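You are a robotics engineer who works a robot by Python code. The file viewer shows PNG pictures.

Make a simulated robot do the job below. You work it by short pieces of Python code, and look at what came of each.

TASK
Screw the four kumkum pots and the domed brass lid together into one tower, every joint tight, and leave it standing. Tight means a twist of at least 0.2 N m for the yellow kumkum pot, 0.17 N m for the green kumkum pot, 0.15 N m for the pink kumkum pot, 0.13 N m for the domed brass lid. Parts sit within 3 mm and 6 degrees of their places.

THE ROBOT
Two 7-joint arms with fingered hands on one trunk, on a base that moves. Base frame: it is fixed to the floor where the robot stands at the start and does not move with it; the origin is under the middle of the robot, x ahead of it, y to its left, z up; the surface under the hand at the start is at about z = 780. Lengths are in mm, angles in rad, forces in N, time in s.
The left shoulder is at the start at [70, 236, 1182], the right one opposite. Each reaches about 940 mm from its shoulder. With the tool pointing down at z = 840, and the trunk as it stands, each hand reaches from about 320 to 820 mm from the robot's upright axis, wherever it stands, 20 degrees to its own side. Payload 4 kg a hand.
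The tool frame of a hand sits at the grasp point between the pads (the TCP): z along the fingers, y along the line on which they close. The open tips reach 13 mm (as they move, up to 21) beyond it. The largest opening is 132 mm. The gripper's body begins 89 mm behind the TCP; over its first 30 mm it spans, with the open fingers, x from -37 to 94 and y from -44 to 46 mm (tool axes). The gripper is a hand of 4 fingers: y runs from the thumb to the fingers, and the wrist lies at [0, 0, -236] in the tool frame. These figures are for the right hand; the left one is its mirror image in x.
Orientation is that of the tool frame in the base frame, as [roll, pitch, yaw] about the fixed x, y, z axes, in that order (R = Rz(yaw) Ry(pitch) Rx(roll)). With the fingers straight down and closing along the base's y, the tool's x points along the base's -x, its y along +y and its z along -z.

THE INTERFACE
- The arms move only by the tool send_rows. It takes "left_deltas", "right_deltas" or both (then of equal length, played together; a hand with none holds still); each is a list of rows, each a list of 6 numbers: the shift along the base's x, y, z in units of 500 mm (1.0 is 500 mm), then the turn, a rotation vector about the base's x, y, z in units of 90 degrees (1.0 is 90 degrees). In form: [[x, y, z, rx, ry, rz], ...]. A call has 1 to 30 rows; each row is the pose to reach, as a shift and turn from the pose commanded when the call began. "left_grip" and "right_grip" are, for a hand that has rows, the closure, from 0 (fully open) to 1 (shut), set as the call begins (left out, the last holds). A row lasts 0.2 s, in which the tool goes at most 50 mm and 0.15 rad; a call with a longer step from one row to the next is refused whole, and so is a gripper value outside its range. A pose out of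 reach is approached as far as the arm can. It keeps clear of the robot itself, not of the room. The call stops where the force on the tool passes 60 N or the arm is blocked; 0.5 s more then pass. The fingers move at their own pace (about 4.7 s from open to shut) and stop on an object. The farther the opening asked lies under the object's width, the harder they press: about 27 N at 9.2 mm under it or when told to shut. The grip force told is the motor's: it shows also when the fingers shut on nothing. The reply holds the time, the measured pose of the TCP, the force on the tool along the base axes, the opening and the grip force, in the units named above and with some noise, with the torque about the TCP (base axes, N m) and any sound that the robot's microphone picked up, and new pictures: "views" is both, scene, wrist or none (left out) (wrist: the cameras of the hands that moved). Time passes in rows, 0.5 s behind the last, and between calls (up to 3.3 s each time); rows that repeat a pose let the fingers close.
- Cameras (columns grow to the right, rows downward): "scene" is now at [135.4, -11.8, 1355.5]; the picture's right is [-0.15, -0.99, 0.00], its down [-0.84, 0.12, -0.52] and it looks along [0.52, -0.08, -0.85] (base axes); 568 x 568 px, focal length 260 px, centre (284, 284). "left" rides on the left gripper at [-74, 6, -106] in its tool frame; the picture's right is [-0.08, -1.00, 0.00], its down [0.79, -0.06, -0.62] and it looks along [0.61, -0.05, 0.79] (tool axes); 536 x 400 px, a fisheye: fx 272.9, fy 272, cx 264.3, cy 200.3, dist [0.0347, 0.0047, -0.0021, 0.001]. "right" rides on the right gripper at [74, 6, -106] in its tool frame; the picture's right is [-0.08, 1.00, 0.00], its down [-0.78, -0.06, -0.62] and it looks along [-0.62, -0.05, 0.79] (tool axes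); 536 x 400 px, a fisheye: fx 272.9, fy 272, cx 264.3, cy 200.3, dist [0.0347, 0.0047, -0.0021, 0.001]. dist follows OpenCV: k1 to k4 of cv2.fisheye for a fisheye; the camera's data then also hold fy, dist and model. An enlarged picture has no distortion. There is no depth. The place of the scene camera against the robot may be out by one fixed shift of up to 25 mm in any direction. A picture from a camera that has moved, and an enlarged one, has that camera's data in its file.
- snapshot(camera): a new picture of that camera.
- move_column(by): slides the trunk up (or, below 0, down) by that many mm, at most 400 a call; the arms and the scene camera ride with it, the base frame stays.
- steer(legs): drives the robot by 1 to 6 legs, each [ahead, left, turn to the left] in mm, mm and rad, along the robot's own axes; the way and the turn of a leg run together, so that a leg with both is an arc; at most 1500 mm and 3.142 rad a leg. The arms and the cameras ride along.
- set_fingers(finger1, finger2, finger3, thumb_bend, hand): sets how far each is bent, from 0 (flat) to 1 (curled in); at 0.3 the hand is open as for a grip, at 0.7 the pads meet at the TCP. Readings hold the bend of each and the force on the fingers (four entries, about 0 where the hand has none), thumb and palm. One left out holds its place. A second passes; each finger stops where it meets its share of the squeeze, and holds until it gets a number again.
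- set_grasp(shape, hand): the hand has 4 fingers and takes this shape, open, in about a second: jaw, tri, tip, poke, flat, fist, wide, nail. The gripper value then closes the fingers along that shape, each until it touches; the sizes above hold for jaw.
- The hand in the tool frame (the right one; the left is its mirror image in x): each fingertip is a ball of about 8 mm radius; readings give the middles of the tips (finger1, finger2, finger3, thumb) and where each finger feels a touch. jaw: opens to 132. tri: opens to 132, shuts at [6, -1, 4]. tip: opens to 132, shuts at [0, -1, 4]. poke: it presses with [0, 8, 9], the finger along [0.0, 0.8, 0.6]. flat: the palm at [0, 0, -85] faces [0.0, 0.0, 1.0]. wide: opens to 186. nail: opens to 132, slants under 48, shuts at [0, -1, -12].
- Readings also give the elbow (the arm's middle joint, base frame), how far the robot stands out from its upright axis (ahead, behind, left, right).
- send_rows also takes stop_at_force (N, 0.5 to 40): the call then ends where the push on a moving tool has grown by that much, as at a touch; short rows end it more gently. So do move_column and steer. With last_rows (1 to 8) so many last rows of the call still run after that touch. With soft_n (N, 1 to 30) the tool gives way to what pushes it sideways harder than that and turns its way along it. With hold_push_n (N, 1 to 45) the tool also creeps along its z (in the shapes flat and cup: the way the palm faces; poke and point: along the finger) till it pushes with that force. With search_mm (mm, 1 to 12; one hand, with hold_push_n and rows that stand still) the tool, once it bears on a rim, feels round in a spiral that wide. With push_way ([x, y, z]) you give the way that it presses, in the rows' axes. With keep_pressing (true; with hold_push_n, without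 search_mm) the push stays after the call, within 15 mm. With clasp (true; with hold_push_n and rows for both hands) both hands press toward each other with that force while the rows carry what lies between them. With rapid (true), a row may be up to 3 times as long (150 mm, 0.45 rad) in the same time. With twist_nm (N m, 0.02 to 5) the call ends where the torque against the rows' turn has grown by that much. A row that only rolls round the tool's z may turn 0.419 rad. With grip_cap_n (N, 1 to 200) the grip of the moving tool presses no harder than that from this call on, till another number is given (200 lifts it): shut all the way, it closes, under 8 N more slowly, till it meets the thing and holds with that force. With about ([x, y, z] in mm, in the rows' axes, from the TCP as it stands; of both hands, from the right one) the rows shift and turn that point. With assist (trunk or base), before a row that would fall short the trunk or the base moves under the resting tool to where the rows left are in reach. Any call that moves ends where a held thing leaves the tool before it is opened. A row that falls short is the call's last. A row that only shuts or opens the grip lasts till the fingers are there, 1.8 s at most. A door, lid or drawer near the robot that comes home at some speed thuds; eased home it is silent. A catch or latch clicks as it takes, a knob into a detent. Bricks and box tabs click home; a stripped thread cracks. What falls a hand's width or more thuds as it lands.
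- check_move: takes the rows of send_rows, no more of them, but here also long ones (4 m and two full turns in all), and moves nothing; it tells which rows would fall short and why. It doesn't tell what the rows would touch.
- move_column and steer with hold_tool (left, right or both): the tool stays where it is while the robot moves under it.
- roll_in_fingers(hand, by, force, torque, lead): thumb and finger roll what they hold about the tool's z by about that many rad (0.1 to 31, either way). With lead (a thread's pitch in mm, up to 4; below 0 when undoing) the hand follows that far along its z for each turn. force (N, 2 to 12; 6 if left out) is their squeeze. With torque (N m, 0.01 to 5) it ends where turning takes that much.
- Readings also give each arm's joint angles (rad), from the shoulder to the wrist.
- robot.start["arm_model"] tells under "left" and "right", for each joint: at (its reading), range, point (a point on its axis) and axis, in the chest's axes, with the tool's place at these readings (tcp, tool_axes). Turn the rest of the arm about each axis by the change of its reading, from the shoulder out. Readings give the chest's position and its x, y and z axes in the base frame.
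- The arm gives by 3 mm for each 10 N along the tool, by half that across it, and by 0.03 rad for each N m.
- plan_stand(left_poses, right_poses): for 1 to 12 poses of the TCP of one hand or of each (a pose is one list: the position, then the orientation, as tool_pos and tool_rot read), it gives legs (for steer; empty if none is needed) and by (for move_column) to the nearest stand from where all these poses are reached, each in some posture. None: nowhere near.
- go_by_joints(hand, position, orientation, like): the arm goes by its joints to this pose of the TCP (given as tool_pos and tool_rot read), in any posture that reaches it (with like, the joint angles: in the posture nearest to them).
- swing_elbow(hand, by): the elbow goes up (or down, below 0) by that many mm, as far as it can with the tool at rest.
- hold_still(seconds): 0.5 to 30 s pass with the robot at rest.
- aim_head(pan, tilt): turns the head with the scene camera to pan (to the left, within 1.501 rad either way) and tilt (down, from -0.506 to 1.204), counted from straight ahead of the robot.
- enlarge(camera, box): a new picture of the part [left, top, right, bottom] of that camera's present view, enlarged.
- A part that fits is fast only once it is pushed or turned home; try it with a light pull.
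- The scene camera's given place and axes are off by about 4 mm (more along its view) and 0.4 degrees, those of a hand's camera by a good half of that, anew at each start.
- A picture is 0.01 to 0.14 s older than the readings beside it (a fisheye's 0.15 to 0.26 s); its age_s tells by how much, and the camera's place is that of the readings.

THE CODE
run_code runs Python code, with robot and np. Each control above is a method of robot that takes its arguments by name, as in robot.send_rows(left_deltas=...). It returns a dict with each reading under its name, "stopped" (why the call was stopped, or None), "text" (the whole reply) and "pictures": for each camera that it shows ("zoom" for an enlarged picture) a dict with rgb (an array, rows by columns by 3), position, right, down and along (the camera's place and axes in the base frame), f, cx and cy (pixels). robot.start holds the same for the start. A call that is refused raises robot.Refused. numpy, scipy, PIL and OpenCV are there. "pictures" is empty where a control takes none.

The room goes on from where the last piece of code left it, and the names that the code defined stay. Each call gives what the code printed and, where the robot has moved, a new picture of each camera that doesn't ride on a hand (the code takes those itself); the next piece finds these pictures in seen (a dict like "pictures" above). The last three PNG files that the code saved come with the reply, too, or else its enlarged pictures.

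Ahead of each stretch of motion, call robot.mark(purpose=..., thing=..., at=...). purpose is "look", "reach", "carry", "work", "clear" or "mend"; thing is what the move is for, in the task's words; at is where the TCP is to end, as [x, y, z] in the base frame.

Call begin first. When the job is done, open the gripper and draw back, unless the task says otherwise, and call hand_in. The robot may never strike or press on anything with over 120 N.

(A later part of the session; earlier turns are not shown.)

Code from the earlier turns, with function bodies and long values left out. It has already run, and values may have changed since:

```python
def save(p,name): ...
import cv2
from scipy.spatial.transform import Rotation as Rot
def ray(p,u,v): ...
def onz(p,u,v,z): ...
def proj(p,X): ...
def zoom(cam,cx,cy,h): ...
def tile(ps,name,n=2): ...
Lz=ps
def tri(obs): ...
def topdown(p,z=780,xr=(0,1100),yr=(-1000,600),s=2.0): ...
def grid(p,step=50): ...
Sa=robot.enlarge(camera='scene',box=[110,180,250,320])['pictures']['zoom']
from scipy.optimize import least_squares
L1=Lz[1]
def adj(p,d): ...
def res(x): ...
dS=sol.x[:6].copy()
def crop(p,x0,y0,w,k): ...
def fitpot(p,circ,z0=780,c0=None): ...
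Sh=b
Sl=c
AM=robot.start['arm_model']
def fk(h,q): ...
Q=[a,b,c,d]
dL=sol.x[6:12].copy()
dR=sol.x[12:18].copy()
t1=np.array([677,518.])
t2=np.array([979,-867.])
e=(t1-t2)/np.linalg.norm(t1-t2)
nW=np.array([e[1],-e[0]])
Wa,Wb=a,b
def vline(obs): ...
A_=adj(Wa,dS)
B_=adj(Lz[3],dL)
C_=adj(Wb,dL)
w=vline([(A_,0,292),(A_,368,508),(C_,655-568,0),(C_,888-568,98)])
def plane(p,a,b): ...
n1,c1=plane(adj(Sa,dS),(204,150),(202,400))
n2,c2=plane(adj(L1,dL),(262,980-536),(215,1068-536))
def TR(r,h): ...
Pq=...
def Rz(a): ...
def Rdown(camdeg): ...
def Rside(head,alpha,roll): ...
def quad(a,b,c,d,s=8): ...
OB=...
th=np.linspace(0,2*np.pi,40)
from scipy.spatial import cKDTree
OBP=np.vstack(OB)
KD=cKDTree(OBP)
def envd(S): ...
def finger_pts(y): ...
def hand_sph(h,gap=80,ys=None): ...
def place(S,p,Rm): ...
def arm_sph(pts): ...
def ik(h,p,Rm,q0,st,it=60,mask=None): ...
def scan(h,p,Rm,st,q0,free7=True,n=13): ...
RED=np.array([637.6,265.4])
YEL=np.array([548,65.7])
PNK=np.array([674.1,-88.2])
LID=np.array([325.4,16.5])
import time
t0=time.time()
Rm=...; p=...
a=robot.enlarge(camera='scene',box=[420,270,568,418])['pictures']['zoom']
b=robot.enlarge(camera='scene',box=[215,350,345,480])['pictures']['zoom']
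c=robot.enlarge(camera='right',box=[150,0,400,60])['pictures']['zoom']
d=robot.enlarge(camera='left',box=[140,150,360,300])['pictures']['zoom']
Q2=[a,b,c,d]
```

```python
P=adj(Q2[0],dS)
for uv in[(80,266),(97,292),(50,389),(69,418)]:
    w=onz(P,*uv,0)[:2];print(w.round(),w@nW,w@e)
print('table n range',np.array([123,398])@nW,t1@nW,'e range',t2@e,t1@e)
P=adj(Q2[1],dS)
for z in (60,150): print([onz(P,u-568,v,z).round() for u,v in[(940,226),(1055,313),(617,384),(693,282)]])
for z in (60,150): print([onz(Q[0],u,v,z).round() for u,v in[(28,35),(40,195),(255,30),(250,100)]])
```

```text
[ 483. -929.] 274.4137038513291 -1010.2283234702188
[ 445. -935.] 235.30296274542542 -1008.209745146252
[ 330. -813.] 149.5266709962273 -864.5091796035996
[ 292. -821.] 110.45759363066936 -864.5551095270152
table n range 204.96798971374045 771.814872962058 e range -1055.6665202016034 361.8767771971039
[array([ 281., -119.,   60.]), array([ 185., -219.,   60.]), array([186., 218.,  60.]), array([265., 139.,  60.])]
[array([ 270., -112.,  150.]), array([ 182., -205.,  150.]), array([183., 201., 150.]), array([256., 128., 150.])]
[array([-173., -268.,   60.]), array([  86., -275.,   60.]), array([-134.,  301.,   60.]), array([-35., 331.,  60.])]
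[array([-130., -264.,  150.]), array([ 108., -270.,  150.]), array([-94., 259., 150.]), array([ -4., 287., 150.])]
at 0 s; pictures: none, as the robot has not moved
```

```python
def best(h,p,Rm,st,seeds):
    lo,hi=np.array(AM[h]['range']).T;keep=AM[h]['range'][6];AM[h]['range'][6]=[-9,9];b=None
    for q in seeds:
        q,e_,pts=ik(h,p,Rm,q,st,it=25,mask=[1,1,0,1,1,1,1])
        if e_<3e-3:
            m=min((q-lo)[:6].min(),(hi-q)[:6].min(),q[3]-0.45);c=envd(arm_sph(pts)).min()
            if b is None or min(m*100,c)>min(b[0]*100,b[1]): b=(m,c,q,pts)
    AM[h]['range'][6]=keep;return b
sR=[[1.5,0.5,j,1.4,-1.1,0,0] for j in(-2.2,-1.8,-1.4)];sL=[[0.7,0.5,j,1.2,0,0.3,2.2] for j in(-1.4,-0.8)]
def legclr(st):
    out=[]
    for n_,e_ in((235,316),(235,352),(275,316)):
        v=Rz(-st[2])[:2,:2]@(n_*nW+e_*e-np.array(st[:2]));out.append(max(abs(v[0]),abs(v[1]),(abs(v[0])+abs(v[1]))/2**.5)-290)
    return min(out)
poses=[('hold','left',[*RED,803],Rside(-55,14,6)),('tower','right',[*RED,850],Rdown(270)),('lid','right',[*LID,803],Rdown(270)),('top','right',[*RED,940],Rdown(270)),('over','right',[590,130,1090],Rdown(270))]
out=[];t0=time.time()
for bx in(40,80,120,160):
  for by in(-20,10,40):
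    for th_ in(0,0.15,0.3,0.45,0.6):
      if legclr((bx,by,th_))<35: continue
      for z in(1260,1310,1360):
        st=(bx,by,th_,z);ms=[]
        for nm,h,p,Rm in poses:
            b=best(h,p,Rm,st,sR if h=='right' else sL)
            if b is None:break
            ms.append(b[0])
        else: out.append((min(ms[:4]),st,np.round(ms,2),round(legclr(st))))
out.sort(key=lambda t:-t[0])
for o in out[:25]:print(o)
print(time.time()-t0)
```

```text
(np.float64(0.23600653605403488), (120, -20, 0.45, 1310), array([0.41, 0.24, 0.27, 0.28, 0.37]), 82)
(np.float64(0.23199268515586935), (80, 10, 0.45, 1310), array([0.24, 0.31, 0.23, 0.36, 0.37]), 66)
(np.float64(0.22567940516428542), (160, -20, 0.45, 1360), array([0.31, 0.23, 0.23, 0.26, 0.37]), 68)
(np.float64(0.20967854040187106), (120, 10, 0.45, 1310), array([0.5 , 0.34, 0.21, 0.37, 0.37]), 53)
(np.float64(0.20188702133112568), (160, -20, 0.45, 1310), array([0.61, 0.25, 0.2 , 0.28, 0.37]), 68)
(np.float64(0.1942611193647199), (160, 10, 0.45, 1360), array([0.41, 0.31, 0.19, 0.35, 0.37]), 40)
(np.float64(0.1770323639238618), (80, 40, 0.45, 1310), array([0.34, 0.37, 0.18, 0.37, 0.37]), 38)
(np.float64(0.1630358500881286), (80, -20, 0.45, 1260), array([0.45, 0.23, 0.16, 0.26, 0.37]), 95)
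(np.float64(0.15235762732384117), (120, 10, 0.6, 1310), array([0.19, 0.37, 0.15, 0.37, 0.37]), 61)
(np.float64(0.14880529707498824), (160, 10, 0.3, 1310), array([0.82, 0.16, 0.18, 0.15, 0.37]), 43)
(np.float64(0.14659421376493764), (160, -20, 0.6, 1310), array([0.37, 0.37, 0.15, 0.37, 0.37]), 83)
(np.float64(0.14141625163116078), (40, 10, 0.45, 1260), array([0.26, 0.29, 0.14, 0.29, 0.31]), 80)
(np.float64(0.13760030577593857), (120, 10, 0.45, 1360), array([0.14, 0.3 , 0.3 , 0.36, 0.37]), 53)
(np.float64(0.13667043396499734), (120, -20, 0.45, 1260), array([0.66, 0.26, 0.14, 0.29, 0.37]), 82)
(np.float64(0.12972600321580713), (160, 10, 0.3, 1360), array([0.59, 0.13, 0.22, 0.14, 0.37]), 43)
(np.float64(0.12741524212965816), (160, -20, 0.45, 1260), array([0.82, 0.27, 0.13, 0.29, 0.37]), 68)
(np.float64(0.12396749682153496), (160, 10, 0.45, 1310), array([0.68, 0.34, 0.12, 0.36, 0.37]), 40)
(np.float64(0.1218771998663668), (120, 10, 0.3, 1260), array([0.88, 0.12, 0.14, 0.15, 0.37]), 38)
(np.float64(0.1150102084233473), (160, 10, 0.3, 1260), array([1.01, 0.14, 0.12, 0.16, 0.37]), 43)
(np.float64(0.1102945928514239), (120, 10, 0.3, 1310), array([0.68, 0.11, 0.27, 0.14, 0.37]), 38)
(np.float64(0.09642168950898755), (80, 10, 0.45, 1260), array([0.53, 0.34, 0.1 , 0.37, 0.37]), 66)
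(np.float64(0.09000293956120226), (80, -20, 0.45, 1310), array([0.09, 0.18, 0.29, 0.25, 0.37]), 95)
(np.float64(0.08328836610310653), (40, 40, 0.45, 1260), array([0.36, 0.37, 0.08, 0.34, 0.29]), 51)
(np.float64(0.07015408138545354), (160, -20, 0.6, 1260), array([0.63, 0.37, 0.07, 0.37, 0.37]), 83)
(np.float64(0.06877160791458303), (120, 10, 0.45, 1260), array([0.72, 0.36, 0.07, 0.37, 0.37]), 53)
4.1651082038879395
at 0 s; pictures: none, as the robot has not moved
```

```python
def show(r,hs=('left','right')):
    print('t',r['t'],'stopped:',r['stopped'],'base',r['robot x, y, heading'],'chest',r['chest position'])
    for h in hs:
        print(' ',h,'pos',r[h+'_tool_pos'],'rot',r[h+'_tool_rot'],'F',r[h+'_wrist_force'],'M',r[h+'_moment'],'gap',r[h+'_finger_gap'],'gf',r[h+'_gripper_force'])
        print('    q',r[h+'_joint angles'],'elbow',r[h+'_elbow'],'ff',r[h+'_finger forces'],'bend',r[h+'_bend'])
robot.mark(purpose='reach',thing='yellow kumkum pot',at=[431,-222,1210])
r=robot.move_column(by=135);show(r)
a=robot.enlarge(camera='right',box=[0,0,536,400])['pictures']['zoom']
b=robot.enlarge(camera='left',box=[300,0,536,236])['pictures']['zoom']
tile([a,b],'a.png');R1,L2=a,b
```

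```text
t 2.2 stopped: None base [-1.1, 0.3, 0.002] chest [3.8, -0.3, 1317.0]
  left pos [459.9, 243.0, 1212.1] rot [-3.141, -0.001, -3.141] F [-0.8, -0.9, -0.4] M [-0.01, -0.02, -0.01] gap 131.7 gf 0.1
    q [2.468, 0.752, -2.082, 1.995, -1.461, 0.627, -2.03] elbow [247.9, 453.3, 1519.9] ff [0.0, 0.1, 0.0, 0.0, 0.0, 0.0] bend [0.3, 0.3, 0.3, 0.3]
  right pos [432.1, -223.2, 1209.5] rot [-3.14, -0.002, 3.141] F [-0.4, -0.4, 0.5] M [-0.01, -0.01, 0.02] gap 131.8 gf 0.0
    q [-0.363, 2.552, 0.686, 2.145, -1.031, 0.749, 1.321] elbow [202.7, -410.5, 1587.9] ff [0.0, 0.0, 0.1, 0.0, 0.0, 0.0] bend [0.3, 0.3, 0.3, 0.3]
at 2 s; pictures: scene, a.png
```

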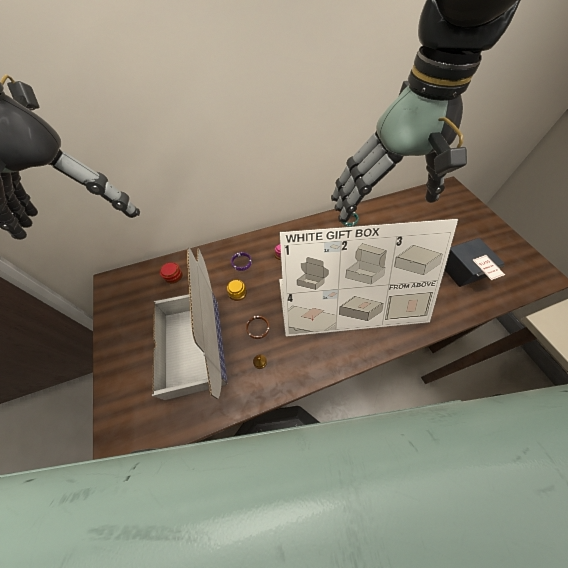

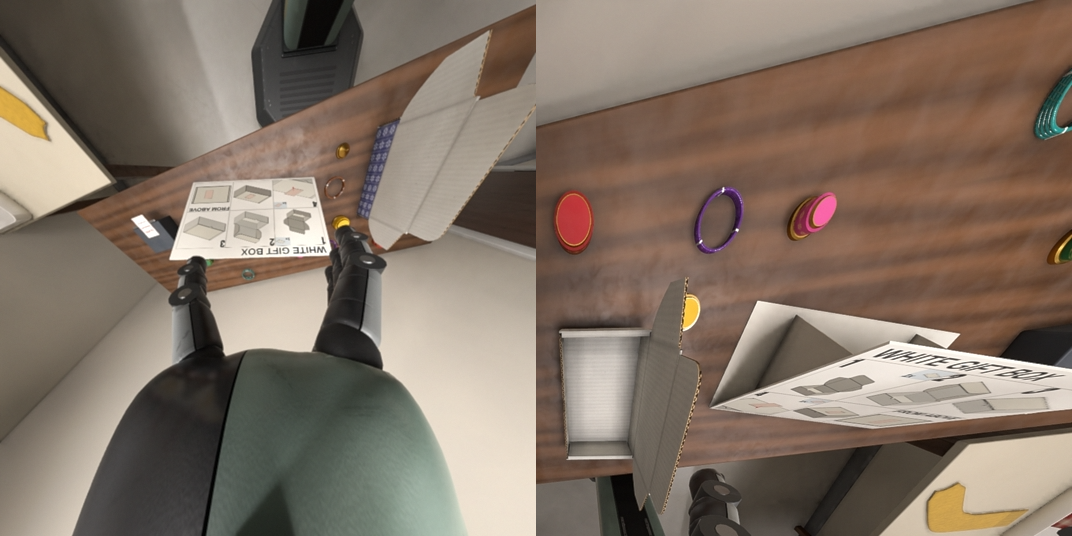

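```python
S1=seen['scene']
G=onz(adj(L2,dL),1050-536,260,782);print(G,onz(adj(R1,dR),209,262,815),'teal',onz(adj(R1,dR),249,274,790))
Rf=robot.snapshot(camera='right')['pictures']['right']
u,v=proj(Rf,onz(R1,205,262,815))[0];print(u,v)
a=zoom('right',u,v,35)
b=robot.enlarge(camera='left',box=[470,0,536,66])['pictures']['zoom']
c=zoom('scene',205,320,90);d=robot.enlarge(camera='right',box=[380,0,536,250])['pictures']['zoom']
tile([a,b,c,d],'a.png');Q3=[a,b,c,d]
```

```text
[ 665.9686 -530.1078  782.    ] [ 686.7988 -530.6898  815.    ] teal [ 799.28   -355.7085  790.    ]
136.34887186955942 188.51728303265563
at 2 s; pictures: a.png
```

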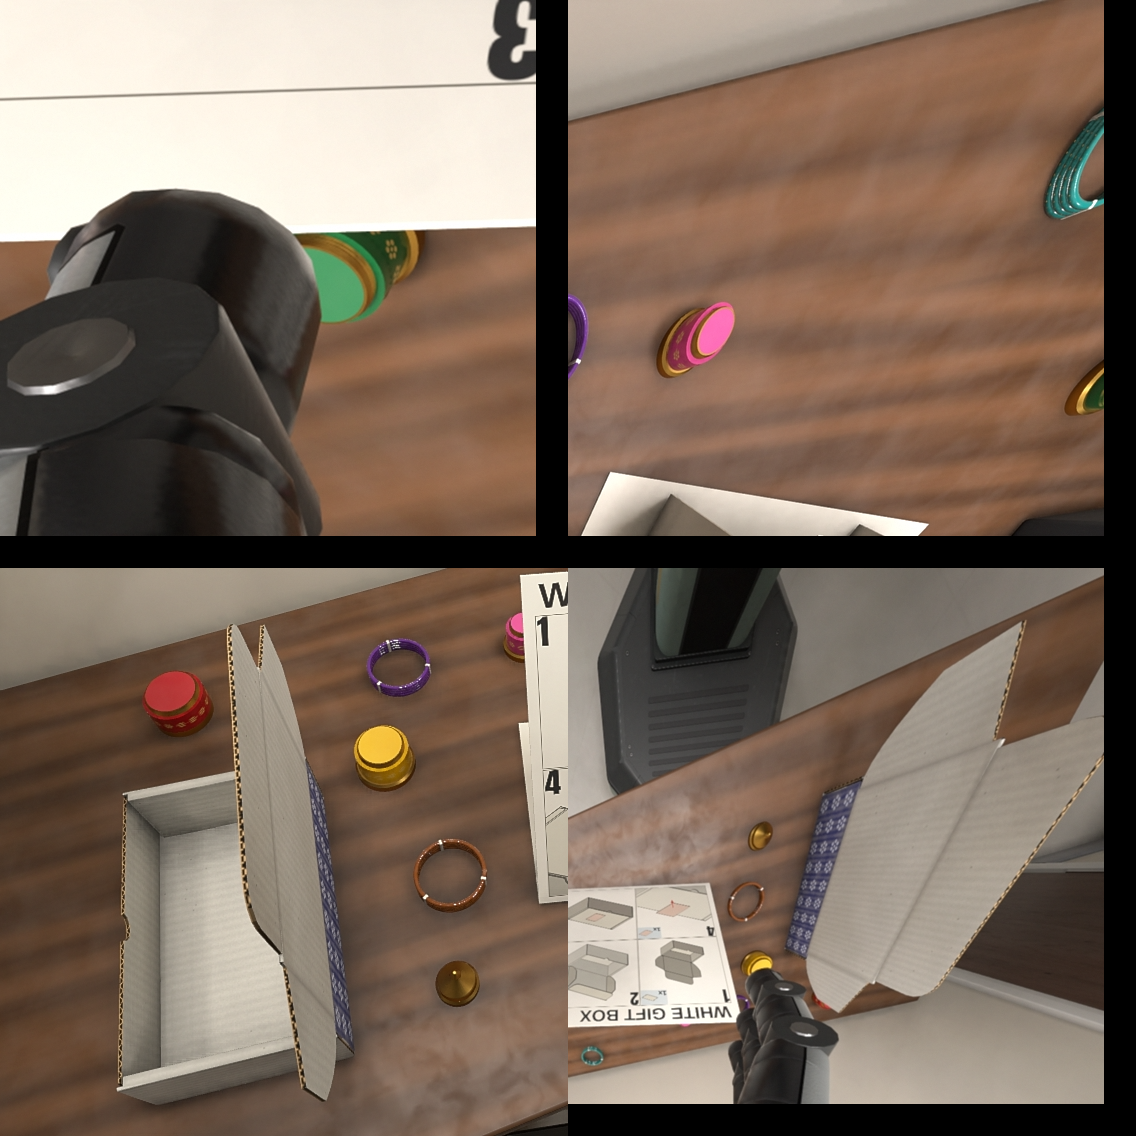

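```python
print(onz(adj(Q3[0],dR),322,284,820))
GRN=np.array([675,-535.])
n1,c1=plane(adj(Q3[2],dS),(231,680-568),(245,880-568));n2,c2=plane(adj(Q3[3],dR),(1100-568,765-568),(955-568,968-568))
for x in(300,400,500): print(np.linalg.solve(np.array([n1,n2,[1,0,0]]),[c1,c2,x]))
print(tri([(adj(Q3[2],dS),282,958-568),(adj(Q3[3],dR),1000-568,742-568)]),tri([(adj(Q3[2],dS),262,626-568),(adj(Q3[3],dR),835-568,1011-568)]))
poses=[('hold','left',[*RED,803],Rside(-55,14,6)),('tower','right',[*RED,850],Rdown(270)),('lid','right',[*LID,803],Rdown(270)),('top','right',[*RED,940],Rdown(270)),('green','right',[*GRN,816],Rdown(270)),('yel','right',[*YEL,816],Rdown(270)),('pink','right',[*PNK,816],Rdown(270)),('over','right',[590,130,1090],Rdown(270)),('lidup','right',[*LID,950],Rdown(270))]
for st in[(115,5,0.45,1317),(120,-5,0.42,1317),(130,0,0.40,1317)]:
    print(st,legclr(st))
    for nm,h,p,Rm in poses:
        b=best(h,p,Rm,st,sR if h=='right' else sL)
        print('  ',nm,None if b is None else (round(b[0],2),round(b[1]),b[2].round(2),b[3][3].round()))
```

```text
[ 686.2321 -536.751   820.    ]
[ 300.      106.2257 1076.2818]
[ 400.      115.9834 1077.2642]
[ 500.      125.7411 1078.2466]
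(array([ 295.4,  106.7, 1004.7]), array([0.5, 0.5])) (array([582.1, 136.1, 965.2]), array([0.6, 0.6]))
(115, 5, 0.45, 1317) 59.65925872127025
   hold (np.float64(0.42), 123, array([ 0.77,  0.44, -1.4 ,  0.87, -0.34,  0.83,  2.03]), array([ 231.,  455., 1087.]))
   tower (np.float64(0.32), 64, array([ 1.56, -0.09, -2.2 ,  1.04, -1.01,  0.29,  0.09]), array([ 563.,   21., 1295.]))
   lid (np.float64(0.24), 11, array([ 1.27,  0.18, -2.2 ,  2.27, -1.22, -0.66,  0.95]), array([ 587.,  -70., 1198.]))
   top (np.float64(0.35), 64, array([ 1.77, -0.05, -2.2 ,  1.21, -1.03,  0.4 ,  0.19]), array([ 568.,    8., 1369.]))
   green (np.float64(0.6), 114, array([ 0.66,  1.57, -1.4 ,  1.21, -0.87,  0.24, -1.39]), array([ 449., -481., 1297.]))
   yel (np.float64(0.37), 26, array([ 1.55,  0.45, -2.2 ,  1.89, -0.96, -0.2 ,  0.26]), array([ 624., -152., 1292.]))
   pink (np.float64(0.37), 95, array([ 1.56,  0.89, -2.2 ,  1.75, -0.94, -0.11, -0.3 ]), array([ 602., -303., 1297.]))
   over (np.float64(0.37), 140, array([ 2.25,  0.33, -2.2 ,  1.93, -1.  ,  0.48,  0.41]), array([ 561., -139., 1516.]))
   lidup None
(120, -5, 0.42, 1317) 64.90124921747167
   hold (np.float64(0.47), 123, array([ 0.76,  0.5 , -1.4 ,  0.92, -0.3 ,  0.83,  2.05]), array([ 232.,  456., 1090.]))
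   tower (np.float64(0.23), 64, array([ 1.54, -0.17, -2.2 ,  0.94, -1.03,  0.32,  0.06]), array([ 551.,   20., 1288.]))
   lid (np.float64(0.26), 13, array([ 1.29,  0.11, -2.2 ,  2.24, -1.2 , -0.62,  0.95]), array([ 584.,  -72., 1203.]))
   top (np.float64(0.28), 64, array([ 1.76, -0.12, -2.2 ,  1.14, -1.04,  0.43,  0.17]), array([ 559.,    7., 1364.]))
   green (np.float64(0.57), 114, array([ 1.1 ,  1.55, -1.8 ,  1.25, -0.9 ,  0.19, -1.38]), array([ 445., -498., 1295.]))
   yel (np.float64(0.37), 26, array([ 1.55,  0.37, -2.2 ,  1.85, -0.96, -0.18,  0.28]), array([ 622., -151., 1294.]))
   pink (np.float64(0.37), 95, array([ 1.56,  0.82, -2.2 ,  1.73, -0.94, -0.1 , -0.27]), array([ 607., -305., 1297.]))
   over (np.float64(0.37), 140, array([ 2.25,  0.26, -2.2 ,  1.89, -0.96,  0.5 ,  0.43]), array([ 555., -138., 1520.]))
   lidup None
(130, 0, 0.4, 1317) 54.62774811147369
   hold (np.float64(0.56), 123, array([ 0.73,  0.56, -1.4 ,  1.01, -0.25,  0.79,  2.08]), array([ 232.,  472., 1090.]))
   tower (np.float64(0.22), 64, array([ 1.55, -0.18, -2.2 ,  0.99, -1.02,  0.31,  0.09]), array([ 560.,   19., 1291.]))
   lid (np.float64(0.24), 12, array([ 1.27,  0.09, -2.2 ,  2.25, -1.23, -0.63,  0.97]), array([ 587.,  -68., 1197.]))
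   top (np.float64(0.26), 64, array([ 1.77, -0.14, -2.2 ,  1.18, -1.02,  0.43,  0.2 ]), array([ 565.,    7., 1368.]))
   green (np.float64(0.56), 114, array([ 1.11,  1.55, -1.8 ,  1.27, -0.9 ,  0.18, -1.39]), array([ 445., -499., 1295.]))
   yel (np.float64(0.37), 26, array([ 1.55,  0.35, -2.2 ,  1.87, -0.96, -0.19,  0.29]), array([ 629., -150., 1293.]))
   pink (np.float64(0.37), 95, array([ 1.56,  0.81, -2.2 ,  1.75, -0.94, -0.11, -0.26]), array([ 612., -306., 1297.]))
   over (np.float64(0.37), 140, array([ 2.27,  0.24, -2.2 ,  1.91, -0.94,  0.5 ,  0.45]), array([ 558., -136., 1525.]))
   lidup None
at 2 s; pictures: none, as the robot has not moved
```

```python
for uv in[(765-536,372),(820-536,372),(765-536,300)]:
    d=ray(Q[1],*uv);o=Q[1]['position'];print(uv,[(o+d*(x-o[0])/d[0]).round() for x in(-110,-60,137)])
for uv in[(965-536,1012-536),(790-536,762-536),(760-536,728-536),(880-536,890-536)]:
    d=ray(Q[3],*uv);o=Q[3]['position'];print(uv,[(o+d*(x-o[0])/d[0]).round() for x in(60,137)])
for st in[(115,5,0.45,1317),(90,15,0.43,1317),(80,20,0.42,1317),(70,25,0.40,1317)]:
    print(st,legclr(st))
    for nm,h,p,Rm in poses[:2]+poses[4:5]:
        b=best(h,p,Rm,st,sR if h=='right' else sL)
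        print('  ',nm,None if b is None else (round(b[0],2),round(b[1]),b[2].round(2),b[3][3].round()))
    for p in([*LID,803],[370,16,860],[450,20,900],[530,30,960]):
      for j in(-2.0,-2.2,-2.4,-2.55):
        b=best('right',p,Rdown(330),st,[[1.3,0.2,j,2.2,-1.1,-.6,0]])
        if b: print('   lid',p,round(b[0],2),round(b[1]),b[2].round(2),b[3][3].round())
```

```text
ay([ 0.77,  0.44, -1.4 ,  0.87, -0.34,  0.83,  2.03]), array([ 231.,  455., 1087.]))
   tower (np.float64(0.32), 64, array([ 1.56, -0.09, -2.2 ,  1.04, -1.01,  0.29,  0.09]), array([ 563.,   21., 1295.]))
   green (np.float64(0.6), 114, array([ 0.66,  1.57, -1.4 ,  1.21, -0.87,  0.24, -1.39]), array([ 449., -481., 1297.]))
   lid [np.float64(325.4), np.float64(16.5), 803] 0.02 9 [ 1.08  0.29 -2.    2.26 -1.44 -0.72 -0.15] [ 575. -116. 1146.]
   lid [np.float64(325.4), np.float64(16.5), 803] 0.24 11 [ 1.27  0.18 -2.2   2.27 -1.21 -0.66 -0.1 ] [ 587.  -70. 1198.]
   lid [np.float64(325.4), np.float64(16.5), 803] 0.17 13 [ 1.46 -0.   -2.4   2.29 -0.95 -0.6  -0.03] [ 577.  -10. 1257.]
   lid [np.float64(325.4), np.float64(16.5), 803] 0.02 14 [ 1.61 -0.2  -2.55  2.3  -0.71 -0.55  0.04] [ 545.   45. 1304.]
   lid [370, 16, 860] 0.09 49 [ 1.34  0.36 -2.    2.39 -1.37 -0.52 -0.14] [ 610. -123. 1228.]
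   lid [370, 16, 860] 0.12 49 [ 1.53  0.25 -2.2   2.4  -1.13 -0.48 -0.11] [ 612.  -84. 1286.]
   lid [370, 16, 860] 0.11 49 [ 1.72  0.07 -2.4   2.41 -0.85 -0.45 -0.07] [ 592.  -31. 1348.]
   lid [370, 16, 860] 0.02 49 [ 1.87 -0.12 -2.55  2.41 -0.59 -0.42 -0.03] [ 554.   20. 1393.]
   lid [450, 20, 900] 0.16 67 [ 1.56  0.54 -2.    2.35 -1.26 -0.3  -0.4 ] [ 626. -181. 1303.]
   lid [450, 20, 900] 0.15 67 [ 1.73  0.45 -2.2   2.36 -1.06 -0.27 -0.37] [ 624. -154. 1353.]
   lid [450, 20, 900] 0.14 67 [ 1.9   0.31 -2.4   2.37 -0.82 -0.24 -0.34] [ 609. -114. 1405.]
   lid [450, 20, 900] 0.02 67 [ 2.01  0.17 -2.55  2.38 -0.61 -0.22 -0.3 ] [ 586.  -75. 1443.]
   lid [530, 30, 960] 0.23 107 [ 1.79  0.64 -2.    2.25 -1.23 -0.04 -0.61] [ 620. -219. 1369.]
   lid [530, 30, 960] 0.25 107 [ 1.95  0.57 -2.2   2.26 -1.05 -0.   -0.58] [ 612. -201. 1414.]
   lid [530, 30, 960] 0.17 107 [ 2.1   0.45 -2.4   2.27 -0.84  0.03 -0.54] [ 596. -173. 1460.]
   lid [530, 30, 960] 0.02 107 [ 2.2   0.33 -2.55  2.28 -0.66  0.06 -0.5 ] [ 576. -142. 1494.]
(90, 15, 0.43, 1317) 57.47729837239706
   hold (np.float64(0.33), 123, array([ 0.79,  0.38, -1.4 ,  0.78, -0.34,  0.84,  2.04]), array([ 231.,  449., 1088.]))
   tower (np.float64(0.3), 64, array([ 1.53, -0.1 , -2.2 ,  0.93, -1.03,  0.33, -0.  ]), array([ 535.,   26., 1288.]))
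   green (np.float64(0.54), 107, array([ 1.1 ,  1.47, -1.8 ,  1.04, -0.92,  0.29, -1.46]), array([ 442., -459., 1281.]))
   lid [np.float64(325.4), np.float64(16.5), 803] 0.09 15 [ 1.12  0.38 -2.    2.26 -1.38 -0.7  -0.29] [ 559. -140. 1161.]
   lid [np.float64(325.4), np.float64(16.5), 803] 0.24 16 [ 1.3   0.27 -2.2   2.27 -1.17 -0.64 -0.24] [ 572.  -98. 1209.]
   lid [np.float64(325.4), np.float64(16.5), 803] 0.17 17 [ 1.48  0.1  -2.4   2.28 -0.93 -0.59 -0.17] [ 568.  -42. 1263.]
   lid [np.float64(325.4), np.float64(16.5), 803] 0.02 18 [ 1.61 -0.07 -2.55  2.29 -0.71 -0.55 -0.1 ] [ 546.   11. 1305.]
   lid [370, 16, 860] 0.13 49 [ 1.36  0.44 -2.    2.37 -1.33 -0.5  -0.28] [ 588. -152. 1239.]
   lid [370, 16, 860] 0.13 49 [ 1.55  0.34 -2.2   2.38 -1.11 -0.46 -0.26] [ 592. -117. 1291.]
   lid [370, 16, 860] 0.13 49 [ 1.72  0.19 -2.4   2.39 -0.86 -0.43 -0.21] [ 580.  -68. 1348.]
   lid [370, 16, 860] 0.02 49 [ 1.85  0.02 -2.55  2.39 -0.63 -0.4  -0.17] [ 555.  -20. 1389.]
   lid [450, 20, 900] 0.2 67 [ 1.58  0.6  -2.    2.31 -1.24 -0.28 -0.52] [ 596. -202. 1307.]
   lid [450, 20, 900] 0.19 67 [ 1.74  0.52 -2.2   2.32 -1.06 -0.24 -0.5 ] [ 596. -177. 1353.]
   lid [450, 20, 900] 0.17 67 [ 1.9   0.39 -2.4   2.33 -0.84 -0.21 -0.46] [ 586. -141. 1402.]
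   lid [450, 20, 900] 0.02 67 [ 2.01  0.26 -2.55  2.34 -0.65 -0.18 -0.42] [ 569. -103. 1439.]
   lid [530, 30, 960] 0.23 107 [ 1.79  0.67 -2.    2.18 -1.24 -0.02 -0.72] [ 589. -229. 1368.]
   lid [530, 30, 960] 0.32 107 [ 1.94  0.6  -2.2   2.2  -1.06  0.02 -0.69] [ 583. -212. 1410.]
   lid [530, 30, 960] 0.17 107 [ 2.09  0.49 -2.4   2.21 -0.87  0.06 -0.64] [ 569. -185. 1454.]
   lid [530, 30, 960] 0.02 107 [ 2.19  0.38 -2.55  2.22 -0.69  0.09 -0.6 ] [ 553. -156. 1487.]
(80, 20, 0.42, 1317) 55.84455814551285
   hold (np.float64(0.29), 123, array([ 0.8 ,  0.36, -1.4 ,  0.74, -0.33,  0.85,  2.04]), array([ 232.,  447., 1088.]))
   tower (np.float64(0.29), 64, array([ 1.52, -0.11, -2.2 ,  0.88, -1.04,  0.34, -0.05]), array([ 522.,   29., 1284.]))
   green (np.float64(0.51), 104, array([ 1.11,  1.41, -1.8 ,  0.96, -0.95,  0.31, -1.5 ]), array([ 441., -448., 1273.]))
   lid [np.float64(325.4), np.float64(16.5), 803] 0.11 18 [ 1.13  0.41 -2.    2.25 -1.35 -0.69 -0.34] [ 551. -150. 1167.]
   lid [np.float64(325.4), np.float64(16.5), 803] 0.25 19 [ 1.31  0.31 -2.2   2.27 -1.15 -0.63 -0.3 ] [ 565. -110. 1213.]
   lid [np.float64(325.4), np.float64(16.5), 803] 0.17 19 [ 1.48  0.15 -2.4   2.28 -0.92 -0.58 -0.23] [ 563.  -55. 1265.]
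   lid [np.float64(325.4), np.float64(16.5), 803] 0.02 20 [ 1.61 -0.02 -2.55  2.29 -0.71 -0.54 -0.16] [ 544.   -4. 1305.]
   lid [370, 16, 860] 0.15 49 [ 1.37  0.48 -2.    2.36 -1.32 -0.49 -0.34] [ 578. -163. 1243.]
   lid [370, 16, 860] 0.14 49 [ 1.55  0.38 -2.2   2.37 -1.11 -0.45 -0.31] [ 583. -129. 1294.]
   lid [370, 16, 860] 0.13 49 [ 1.72  0.23 -2.4   2.38 -0.86 -0.42 -0.27] [ 574.  -82. 1348.]
   lid [370, 16, 860] 0.02 49 [ 1.85  0.07 -2.55  2.38 -0.64 -0.39 -0.23] [ 552.  -36. 1388.]
   lid [450, 20, 900] 0.22 67 [ 1.58  0.62 -2.    2.29 -1.24 -0.26 -0.57] [ 583. -209. 1308.]
   lid [450, 20, 900] 0.21 67 [ 1.74  0.54 -2.2   2.3  -1.06 -0.23 -0.55] [ 583. -185. 1354.]
   lid [450, 20, 900] 0.17 67 [ 1.9   0.42 -2.4   2.31 -0.85 -0.19 -0.51] [ 575. -150. 1401.]
   lid [450, 20, 900] 0.02 67 [ 2.01  0.29 -2.55  2.32 -0.66 -0.17 -0.47] [ 560. -114. 1437.]
   lid [530, 30, 960] 0.23 107 [ 1.79  0.68 -2.    2.15 -1.24 -0.01 -0.76] [ 576. -232. 1367.]
   lid [530, 30, 960] 0.35 107 [ 1.94  0.61 -2.2   2.17 -1.07  0.03 -0.73] [ 570. -215. 1408.]
   lid [530, 30, 960] 0.17 107 [ 2.08  0.51 -2.4   2.18 -0.87  0.08 -0.69] [ 558. -189. 1452.]
   lid [530, 30, 960] 0.02 107 [ 2.18  0.4  -2.55  2.19 -0.7   0.11 -0.64] [ 543. -161. 1484.]
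(70, 25, 0.4, 1317) 54.01721492956483
   hold (np.float64(0.28), 123, array([ 0.8 ,  0.35, -1.4 ,  0.73, -0.31,  0.85,  2.06]), array([ 231.,  448., 1088.]))
   tower (np.float64(0.26), 65, array([ 1.5 , -0.14, -2.2 ,  0.8 , -1.05,  0.37, -0.11]), array([ 506.,   34., 1278.]))
   green (np.float64(0.4), 101, array([ 1.12,  1.34, -1.8 ,  0.85, -0.98,  0.34, -1.54]), array([ 440., -434., 1264.]))
   lid [np.float64(325.4), np.float64(16.5), 803] 0.14 21 [ 1.15  0.43 -2.    2.24 -1.33 -0.67 -0.41] [ 541. -162. 1173.]
   lid [np.float64(325.4), np.float64(16.5), 803] 0.26 22 [ 1.33  0.33 -2.2   2.26 -1.13 -0.62 -0.36] [ 555. -123. 1219.]
   lid [np.float64(325.4), np.float64(16.5), 803] 0.17 22 [ 1.49  0.18 -2.4   2.27 -0.9  -0.56 -0.29] [ 555.  -70. 1269.]
   lid [np.float64(325.4), np.float64(16.5), 803] 0.02 22 [ 1.62  0.02 -2.55  2.28 -0.7  -0.53 -0.23] [ 539.  -20. 1308.]
   lid [370, 16, 860] 0.17 49 [ 1.39  0.5  -2.    2.34 -1.3  -0.47 -0.41] [ 565. -175. 1248.]
   lid [370, 16, 860] 0.16 49 [ 1.56  0.41 -2.2   2.35 -1.1  -0.43 -0.38] [ 570. -143. 1297.]
   lid [370, 16, 860] 0.15 49 [ 1.73  0.26 -2.4   2.36 -0.86 -0.4  -0.33] [ 563.  -97. 1350.]
   lid [370, 16, 860] 0.02 49 [ 1.85  0.11 -2.55  2.37 -0.65 -0.37 -0.29] [ 544.  -51. 1389.]
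   lid [450, 20, 900] 0.23 67 [ 1.59  0.63 -2.    2.26 -1.23 -0.25 -0.63] [ 568. -217. 1310.]
   lid [450, 20, 900] 0.24 67 [ 1.75  0.55 -2.2   2.27 -1.05 -0.21 -0.6 ] [ 569. -193. 1355.]
   lid [450, 20, 900] 0.17 67 [ 1.9   0.43 -2.4   2.28 -0.85 -0.17 -0.56] [ 561. -158. 1402.]
   lid [450, 20, 900] 0.02 67 [ 2.01  0.3  -2.55  2.29 -0.66 -0.15 -0.52] [ 548. -123. 1437.]
   lid [530, 30, 960] 0.23 107 [ 1.79  0.67 -2.    2.12 -1.23 -0.   -0.81] [ 561. -234. 1367.]
   lid [530, 30, 960] 0.37 107 [ 1.94  0.61 -2.2   2.13 -1.07  0.05 -0.78] [ 556. -217. 1408.]
   lid [530, 30, 960] 0.17 107 [ 2.08  0.5  -2.4   2.15 -0.87  0.1  -0.73] [ 544. -191. 1451.]
   lid [530, 30, 960] 0.02 107 [ 2.17  0.39 -2.55  2.16 -0.7   0.13 -0.68] [ 530. -163. 1482.]
at 2 s; pictures: none, as the robot has not moved
```

```python
robot.mark(purpose='reach',thing='yellow kumkum pot',at=[586,-6,1210])
r=robot.steer(legs=[[102,-10,0.438]]);show(r);print(r['head pan, tilt'],r['stands out'],r['chest axes'])
S2=r['pictures']['scene']
a=robot.enlarge(camera='right',box=[0,0,536,400])['pictures']['zoom']
b=robot.enlarge(camera='left',box=[0,0,536,400])['pictures']['zoom']
tile([a,b],'a.png');R2,L3=a,b
```

```text
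t 4.4 stopped: None base [104.0, 11.3, 0.442] chest [104.9, 14.6, 1317.2]
  left pos [415.6, 428.4, 1213.6] rot [-3.141, -0.004, -2.705] F [-0.4, -0.7, -0.1] M [0.0, 0.0, -0.04] gap 131.7 gf 0.0
    q [2.468, 0.75, -2.082, 1.993, -1.461, 0.627, -2.032] elbow [138.8, 528.0, 1523.0] ff [0.1, 0.1, 0.0, 0.1, 0.1, 0.0] bend [0.3, 0.3, 0.3, 0.3]
  right pos [586.3, -6.3, 1209.5] rot [-3.141, -0.001, -2.704] F [0.1, -0.7, 0.1] M [-0.04, -0.01, 0.02] gap 131.8 gf 0.0
    q [-0.361, 2.553, 0.686, 2.145, -1.031, 0.749, 1.319] elbow [452.8, -277.6, 1587.6] ff [0.0, 0.0, 0.0, 0.0, 0.0, 0.0] bend [0.3, 0.3, 0.3, 0.3]
[-0.147, 1.018] [561.0, 288.0, 532.0, 492.0] [[0.9059, 0.4235, -0.0038], [-0.4235, 0.9059, -0.0004], [0.0033, 0.002, 1.0]]
at 4 s; pictures: scene, a.png
```

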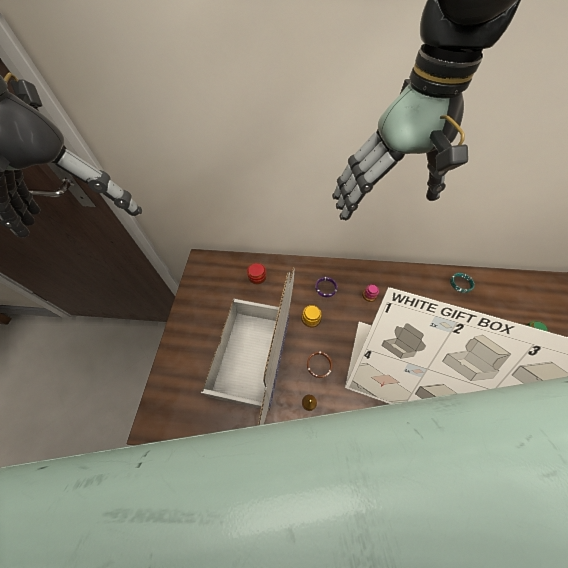

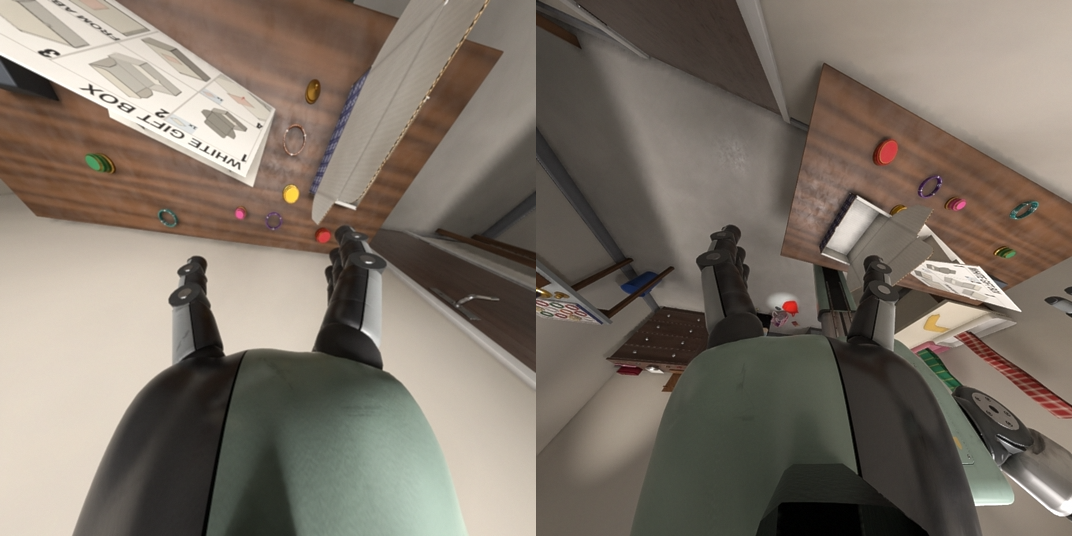

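```python
def look(cam,P,rad=45):
    s=robot.snapshot(camera=cam);p=s['pictures'][cam];P=np.array(P,float)
    u,v=proj(p,P)[0];H,W=p['rgb'].shape[:2]
    h=max(10,rad/np.linalg.norm(P-p['position'])*p['f']*1.15)
    u=np.clip(u,h,W-h);v=np.clip(v,h,H-h)
    z=robot.enlarge(camera=cam,box=[int(u-h),int(v-h),int(u+h),int(v+h)])['pictures']['zoom'];z['cam']=cam
    return z
def disc(p,P,rmm,tol=14,dbg=None):
    # edge points of the evenly coloured top disc, by rays from its middle
    im=cv2.GaussianBlur(np.asarray(p['rgb']).astype(np.float32),(0,0),1.0)
    from scipy.ndimage import map_coordinates
    c=np.array(P,float)
    for it in range(3):
        E=[]
        u,v=proj(p,c)[0];ref=im[int(v)-1:int(v)+2,int(u)-1:int(u)+2].mean((0,1))
        for a in np.linspace(0,2*np.pi,48,endpoint=False):
            rs=np.arange(0,rmm*(1.9 if it==0 else 1.3),0.05);uv=proj(p,c+np.outer(rs,[np.cos(a),np.sin(a),0]))
            col=np.stack([map_coordinates(im[:,:,k],[uv[:,1]-.5,uv[:,0]-.5],order=1,mode='nearest') for k in range(3)],1)
            dd=np.linalg.norm(col-ref,axis=1);i=np.argmax(dd>tol*2)
            if i>0:E.append(uv[i])
        E=np.array(E);W=np.array([onz(p,u,v,c[2])[:2] for u,v in E])
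        s=least_squares(lambda x:np.hypot(*(W-x[:2]).T)-x[2],[*W.mean(0),rmm],loss='cauchy',f_scale=0.3)
        c[:2]=s.x[:2]
    return c,s.x[2],np.median(abs(s.fun)),E
POT=dict(red=(RED,23.3),yel=(YEL,19.9),grn=(np.array([684,-537.]),16.5),pnk=(PNK,13.1))
V={};ims=[]
for cam in('scene','right','left'):
    for k,(c,rm) in POT.items():
        z=look(cam,[*c,808]);V[cam,k]=z
        im=z['rgb'].copy()
        try:
            seed=onz(z,*proj(adj(z,np.r_[Rz(.44)@dS[:3],Rz(.44)@dS[3:]]) if cam=='scene' else z,[*c,820])[0],820)
            cc,rr_,er,E=disc(z,seed,rm);print(cam,k,cc.round(1),round(rr_,2),round(er,2));z['c']=cc;z['r']=rr_
            for u,v in E: cv2.circle(im,(int(u),int(v)),1,(0,0,255),-1)
        except Exception as ex: print(cam,k,ex)
        ims.append(cv2.resize(im,(380,380)))
tile(ims,'a.png',4)
```

```text
scene red [649.1 275.7 820. ] 23.99 0.02
scene yel [556.6  73.  820. ] 20.37 0.02
scene grn [ 693.1 -537.7  820. ] 16.67 0.04
scene pnk [684.3 -83.3 820. ] 13.19 0.03
right red [645.7 271.  820. ] 23.73 0.03
right yel [554.8  69.7 820. ] 20.37 0.08
right grn [ 691.8 -538.6  820. ] 16.55 0.04
right pnk [681.8 -85.7 820. ] 13.1 0.01
left red [635.8 267.  820. ] 23.29 0.02
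left yel [541.5  73.8 820. ] 21.06 0.62
code25:16: RuntimeWarning: Mean of empty slice.
  u,v=proj(p,c)[0];ref=im[int(v)-1:int(v)+2,int(u)-1:int(u)+2].mean((0,1))
numpy/_core/_methods.py:136: RuntimeWarning: invalid value encountered in divide
  ret = um.true_divide(
code25:23: RuntimeWarning: Mean of empty slice.
  s=least_squares(lambda x:np.hypot(*(W-x[:2]).T)-x[2],[*W.mean(0),rmm],loss='cauchy',f_scale=0.3)
numpy/_core/_methods.py:144: RuntimeWarning: invalid value encountered in scalar divide
  ret = ret.dtype.type(ret / rcount)
left grn Value after * must be an iterable, not numpy.float64
left pnk [671.2 -83.9 820. ] 12.81 0.06
at 4 s; pictures: a.png
```

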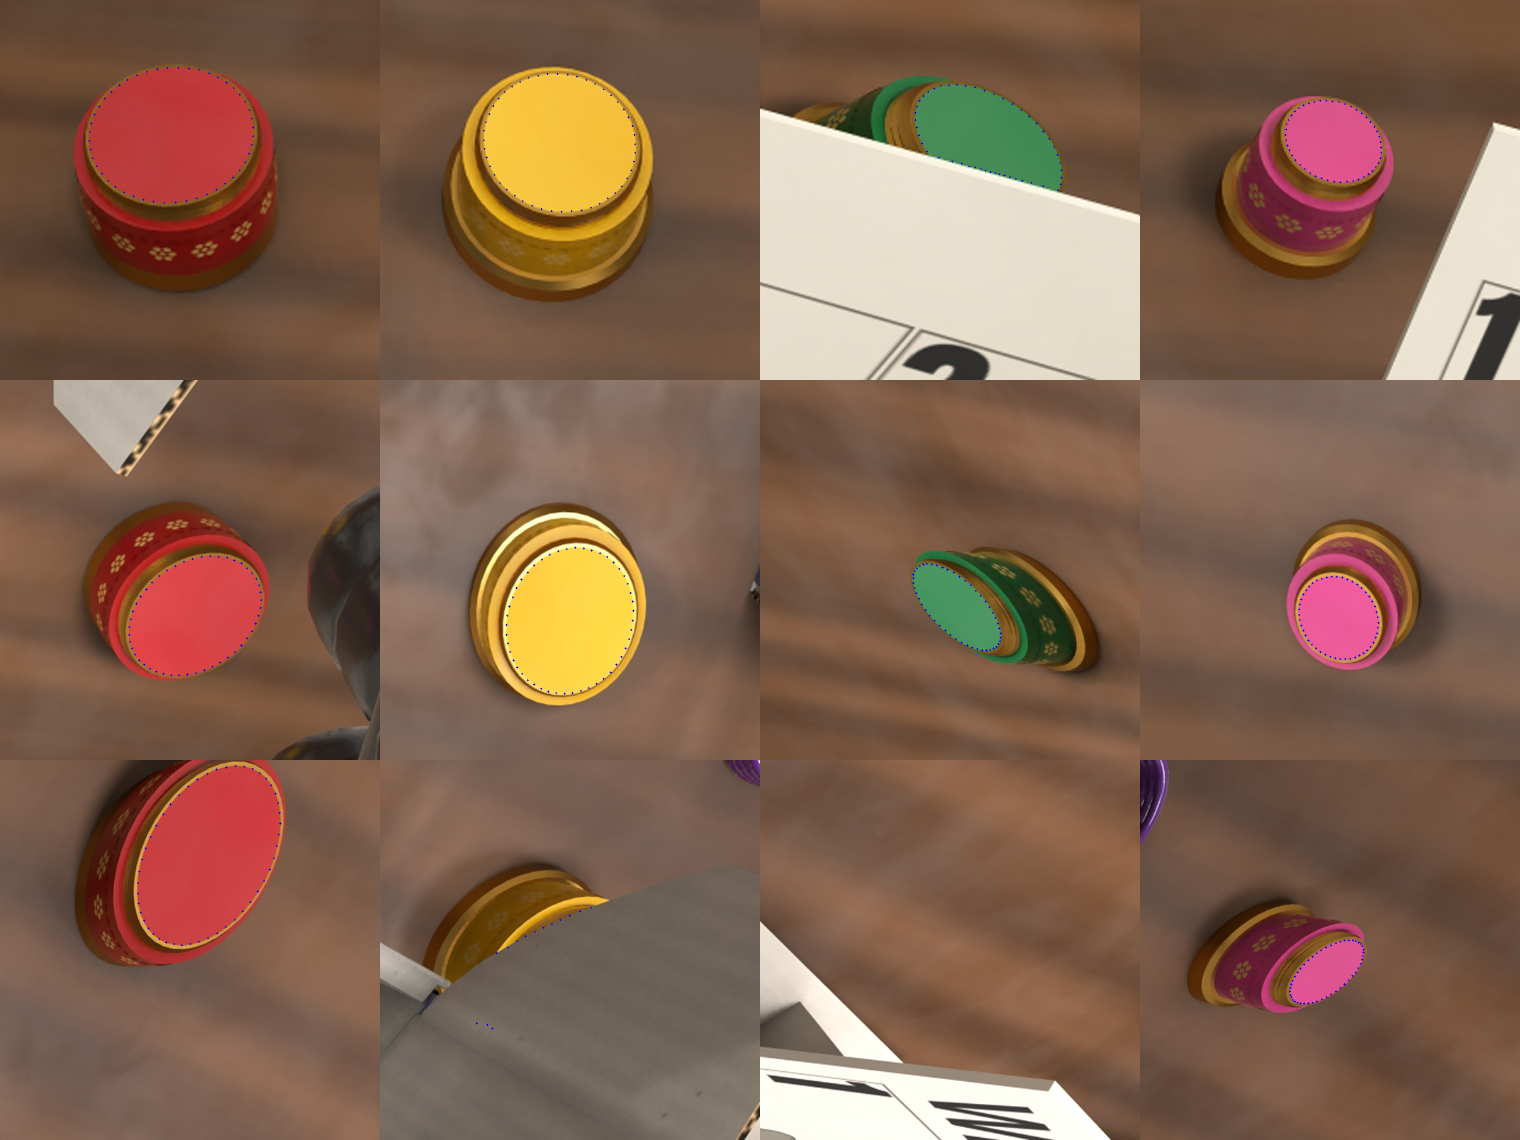

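```python
ST=(104.9,14.6,0.4373,1317.2)
RED=np.array([641,269.]);YEL=np.array([552,68.]);PNK=np.array([678,-86.]);GRN=np.array([689,-536.])
def eul(Rm): return Rot.from_matrix(Rm).as_euler('xyz').tolist()
def world(h,q,st=None):
    st=st or ST;B=Rz(st[2]);o=np.array([st[0],st[1],st[3]]);P,Rc,pts,_=fk(h,q);return B@P+o,B@Rc,pts@B.T+o
def jpath(h,qa,qb,n=11,gap=132):
    for s in np.linspace(0,1,n):
        P,Rc,pts=world(h,qa+(qb-qa)*s);H=place(hand_sph(h,gap),P,Rc);A=arm_sph(pts)
        print('  %.1f'%s,P.round(),'z',Rc[:,2].round(2),'elbow',pts[3].round(),'clr hand %.0f arm %.0f low %.0f'%(envd(H).min(),envd(A).min(),(H[:,2]-H[:,3]).min()))
RL=Rside(-55,15,2)
print('y axis',RL[:,1])
pL=np.array([*RED,805])-RL[:,2]*12
preL=pL-RL[:,2]*75+[0,0,60]
for j in(-0.8,-1.4,-1.8):
    b=best('left',preL,RL,ST,[[0.7,0.5,j,1.2,0,0.3,2.2]]);print(b[:3],b[3][3].round())
    b=best('left',pL,RL,ST,[[0.7,0.5,j,1.2,0,0.3,2.2]]);print(b[:3],b[3][3].round())
qLpre=best('left',preL,RL,ST,[[0.7,0.5,-1.4,1.2,0,0.3,2.2]])[2]
jpath('left',np.array(r['left_joint angles']),qLpre)
for preR in([565,35,1130],[565,35,1050]):
  qRpre=best('right',preR,Rdown(275),ST,[[1.9,0.5,-2.2,1.9,-1,0,0.3]])[2];print(qRpre)
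  jpath('right',np.array(r['right_joint angles']),qRpre)
```

```text
y axis [0.8238 0.5658 0.0337]
(np.float64(0.5232149792756309), np.float64(180.96310481355874), array([ 0.6111,  0.6163, -0.8   ,  1.1402, -0.9429,  0.5867,  1.8052])) [ 159.  501. 1088.]
(np.float64(0.09779849864707452), np.float64(135.79568349056476), array([ 0.7176,  0.2681, -0.8   ,  0.5478, -1.0767,  0.5975,  1.4228])) [ 254.  422. 1076.]
(np.float64(0.81114976255546), np.float64(180.97672162655317), array([ 0.8446,  0.7619, -1.4   ,  1.2611, -0.3269,  0.7548,  2.2431])) [ 162.  541. 1141.]
(np.float64(0.44089619485651116), np.float64(135.7759052653458), array([ 0.7873,  0.4567, -1.4   ,  0.8909, -0.3425,  0.8046,  2.1138])) [ 225.  469. 1093.]
(np.float64(0.76563), np.float64(180.92941482722222), array([ 1.032 ,  0.7643, -1.8   ,  1.275 ,  0.092 ,  0.7722,  2.5327])) [ 182.  551. 1173.]
(np.float64(0.46004830495788956), np.float64(135.82230108975418), array([ 0.902 ,  0.4621, -1.8   ,  0.91  ,  0.1843,  0.818 ,  2.5463])) [ 239.  478. 1112.]
  0.0 [ 413.  426. 1216.] z [ 0.  0. -1.] elbow [ 138.  529. 1522.] clr hand 204 arm 251 low 1203
  0.1 [ 448.  394. 1185.] z [ 0.01 -0.16 -0.99] elbow [ 165.  541. 1492.] clr hand 186 arm 217 low 1161
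  0.2 [ 479.  362. 1156.] z [ 0.03 -0.33 -0.94] elbow [ 188.  552. 1457.] clr hand 175 arm 188 low 1127
  0.3 [ 508.  335. 1130.] z [ 0.05 -0.48 -0.88] elbow [ 205.  559. 1419.] clr hand 143 arm 163 low 1107
  0.4 [ 534.  313. 1104.] z [ 0.08 -0.61 -0.79] elbow [ 216.  565. 1379.] clr hand 126 arm 143 low 1074
  0.5 [ 558.  298. 1078.] z [ 0.12 -0.72 -0.69] elbow [ 222.  567. 1337.] clr hand 120 arm 128 low 1026
  0.6 [ 578.  291. 1050.] z [ 0.19 -0.79 -0.58] elbow [ 221.  567. 1294.] clr hand 116 arm 121 low 981
  0.7 [ 593.  292. 1018.] z [ 0.27 -0.84 -0.47] elbow [ 215.  564. 1253.] clr hand 104 arm 121 low 943
  0.8 [602. 300. 980.] z [ 0.36 -0.85 -0.38] elbow [ 203.  559. 1213.] clr hand 67 arm 131 low 914
  0.9 [603. 316. 937.] z [ 0.45 -0.84 -0.31] elbow [ 185.  551. 1175.] clr hand 49 arm 150 low 893
  1.0 [593. 338. 888.] z [ 0.55 -0.79 -0.26] elbow [ 162.  541. 1141.] clr hand 31 arm 181 low 859
[ 2.416   0.612  -2.2     2.1905 -1.1119  0.4961  0.255 ]
  0.0 [ 585.   -7. 1213.] z [ 0.01  0.   -1.  ] elbow [ 456. -276. 1590.] clr hand 145 arm 176 low 1200
  0.1 [ 624.  -83. 1242.] z [ 0.07  0.15 -0.99] elbow [ 410. -364. 1569.] clr hand 169 arm 176 low 1220
  0.2 [ 636. -134. 1239.] z [ 0.1   0.32 -0.94] elbow [ 379. -433. 1517.] clr hand 168 arm 190 low 1205
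  0.3 [ 635. -142. 1216.] z [ 0.08  0.5  -0.87] elbow [ 372. -476. 1447.] clr hand 172 arm 197 low 1169
  0.4 [ 626. -109. 1190.] z [ 0.    0.64 -0.77] elbow [ 393. -489. 1378.] clr hand 145 arm 188 low 1133
  0.5 [ 608.  -48. 1173.] z [-0.12  0.71 -0.69] elbow [ 436. -474. 1328.] clr hand 122 arm 169 low 1111
  0.6 [ 577.   19. 1165.] z [-0.25  0.7  -0.67] elbow [ 490. -437. 1309.] clr hand 115 arm 153 low 1104
  0.7 [ 541.   69. 1158.] z [-0.35  0.6  -0.72] elbow [ 538. -387. 1327.] clr hand 113 arm 151 low 1103
  0.8 [ 516.   90. 1142.] z [-0.35  0.43 -0.83] elbow [ 568. -333. 1378.] clr hand 85 arm 162 low 1098
  0.9 [ 522.   78. 1127.] z [-0.22  0.22 -0.95] elbow [ 567. -284. 1450.] clr hand 60 arm 177 low 1097
  1.0 [ 565.   35. 1130.] z [ 0. -0. -1.] elbow [ 532. -243. 1529.] clr hand 79 arm 185 low 1117
[ 2.1962  0.6191 -2.2     2.1986 -1.0926  0.2731  0.2638]
  0.0 [ 585.   -7. 1213.] z [ 0.01  0.   -1.  ] elbow [ 456. -276. 1590.] clr hand 145 arm 176 low 1200
  0.1 [ 628.  -84. 1234.] z [ 0.08  0.14 -0.99] elbow [ 415. -361. 1568.] clr hand 166 arm 173 low 1213
  0.2 [ 643. -137. 1224.] z [ 0.11  0.29 -0.95] elbow [ 387. -429. 1518.] clr hand 161 arm 184 low 1191
  0.3 [ 643. -150. 1192.] z [ 0.09  0.45 -0.89] elbow [ 380. -472. 1450.] clr hand 162 arm 191 low 1148
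  0.4 [ 634. -119. 1155.] z [ 0.02  0.58 -0.81] elbow [ 398. -487. 1381.] clr hand 132 arm 185 low 1102
  0.5 [ 615.  -59. 1126.] z [-0.08  0.66 -0.75] elbow [ 436. -474. 1326.] clr hand 109 arm 169 low 1068
  0.6 [ 585.    9. 1109.] z [-0.21  0.66 -0.72] elbow [ 487. -439. 1298.] clr hand 91 arm 156 low 1049
  0.7 [ 548.   63. 1094.] z [-0.3   0.58 -0.76] elbow [ 537. -389. 1303.] clr hand 55 arm 155 low 1039
  0.8 [ 521.   88. 1075.] z [-0.32  0.43 -0.85] elbow [ 573. -332. 1341.] clr hand 21 arm 165 low 1030
  0.9 [ 523.   77. 1054.] z [-0.21  0.22 -0.95] elbow [ 586. -277. 1403.] clr hand 8 arm 179 low 1024
  1.0 [ 565.   35. 1050.] z [ 0.  0. -1.] elbow [ 570. -228. 1478.] clr hand 62 arm 184 low 1037
at 4 s; pictures: none, as the robot has not moved
```

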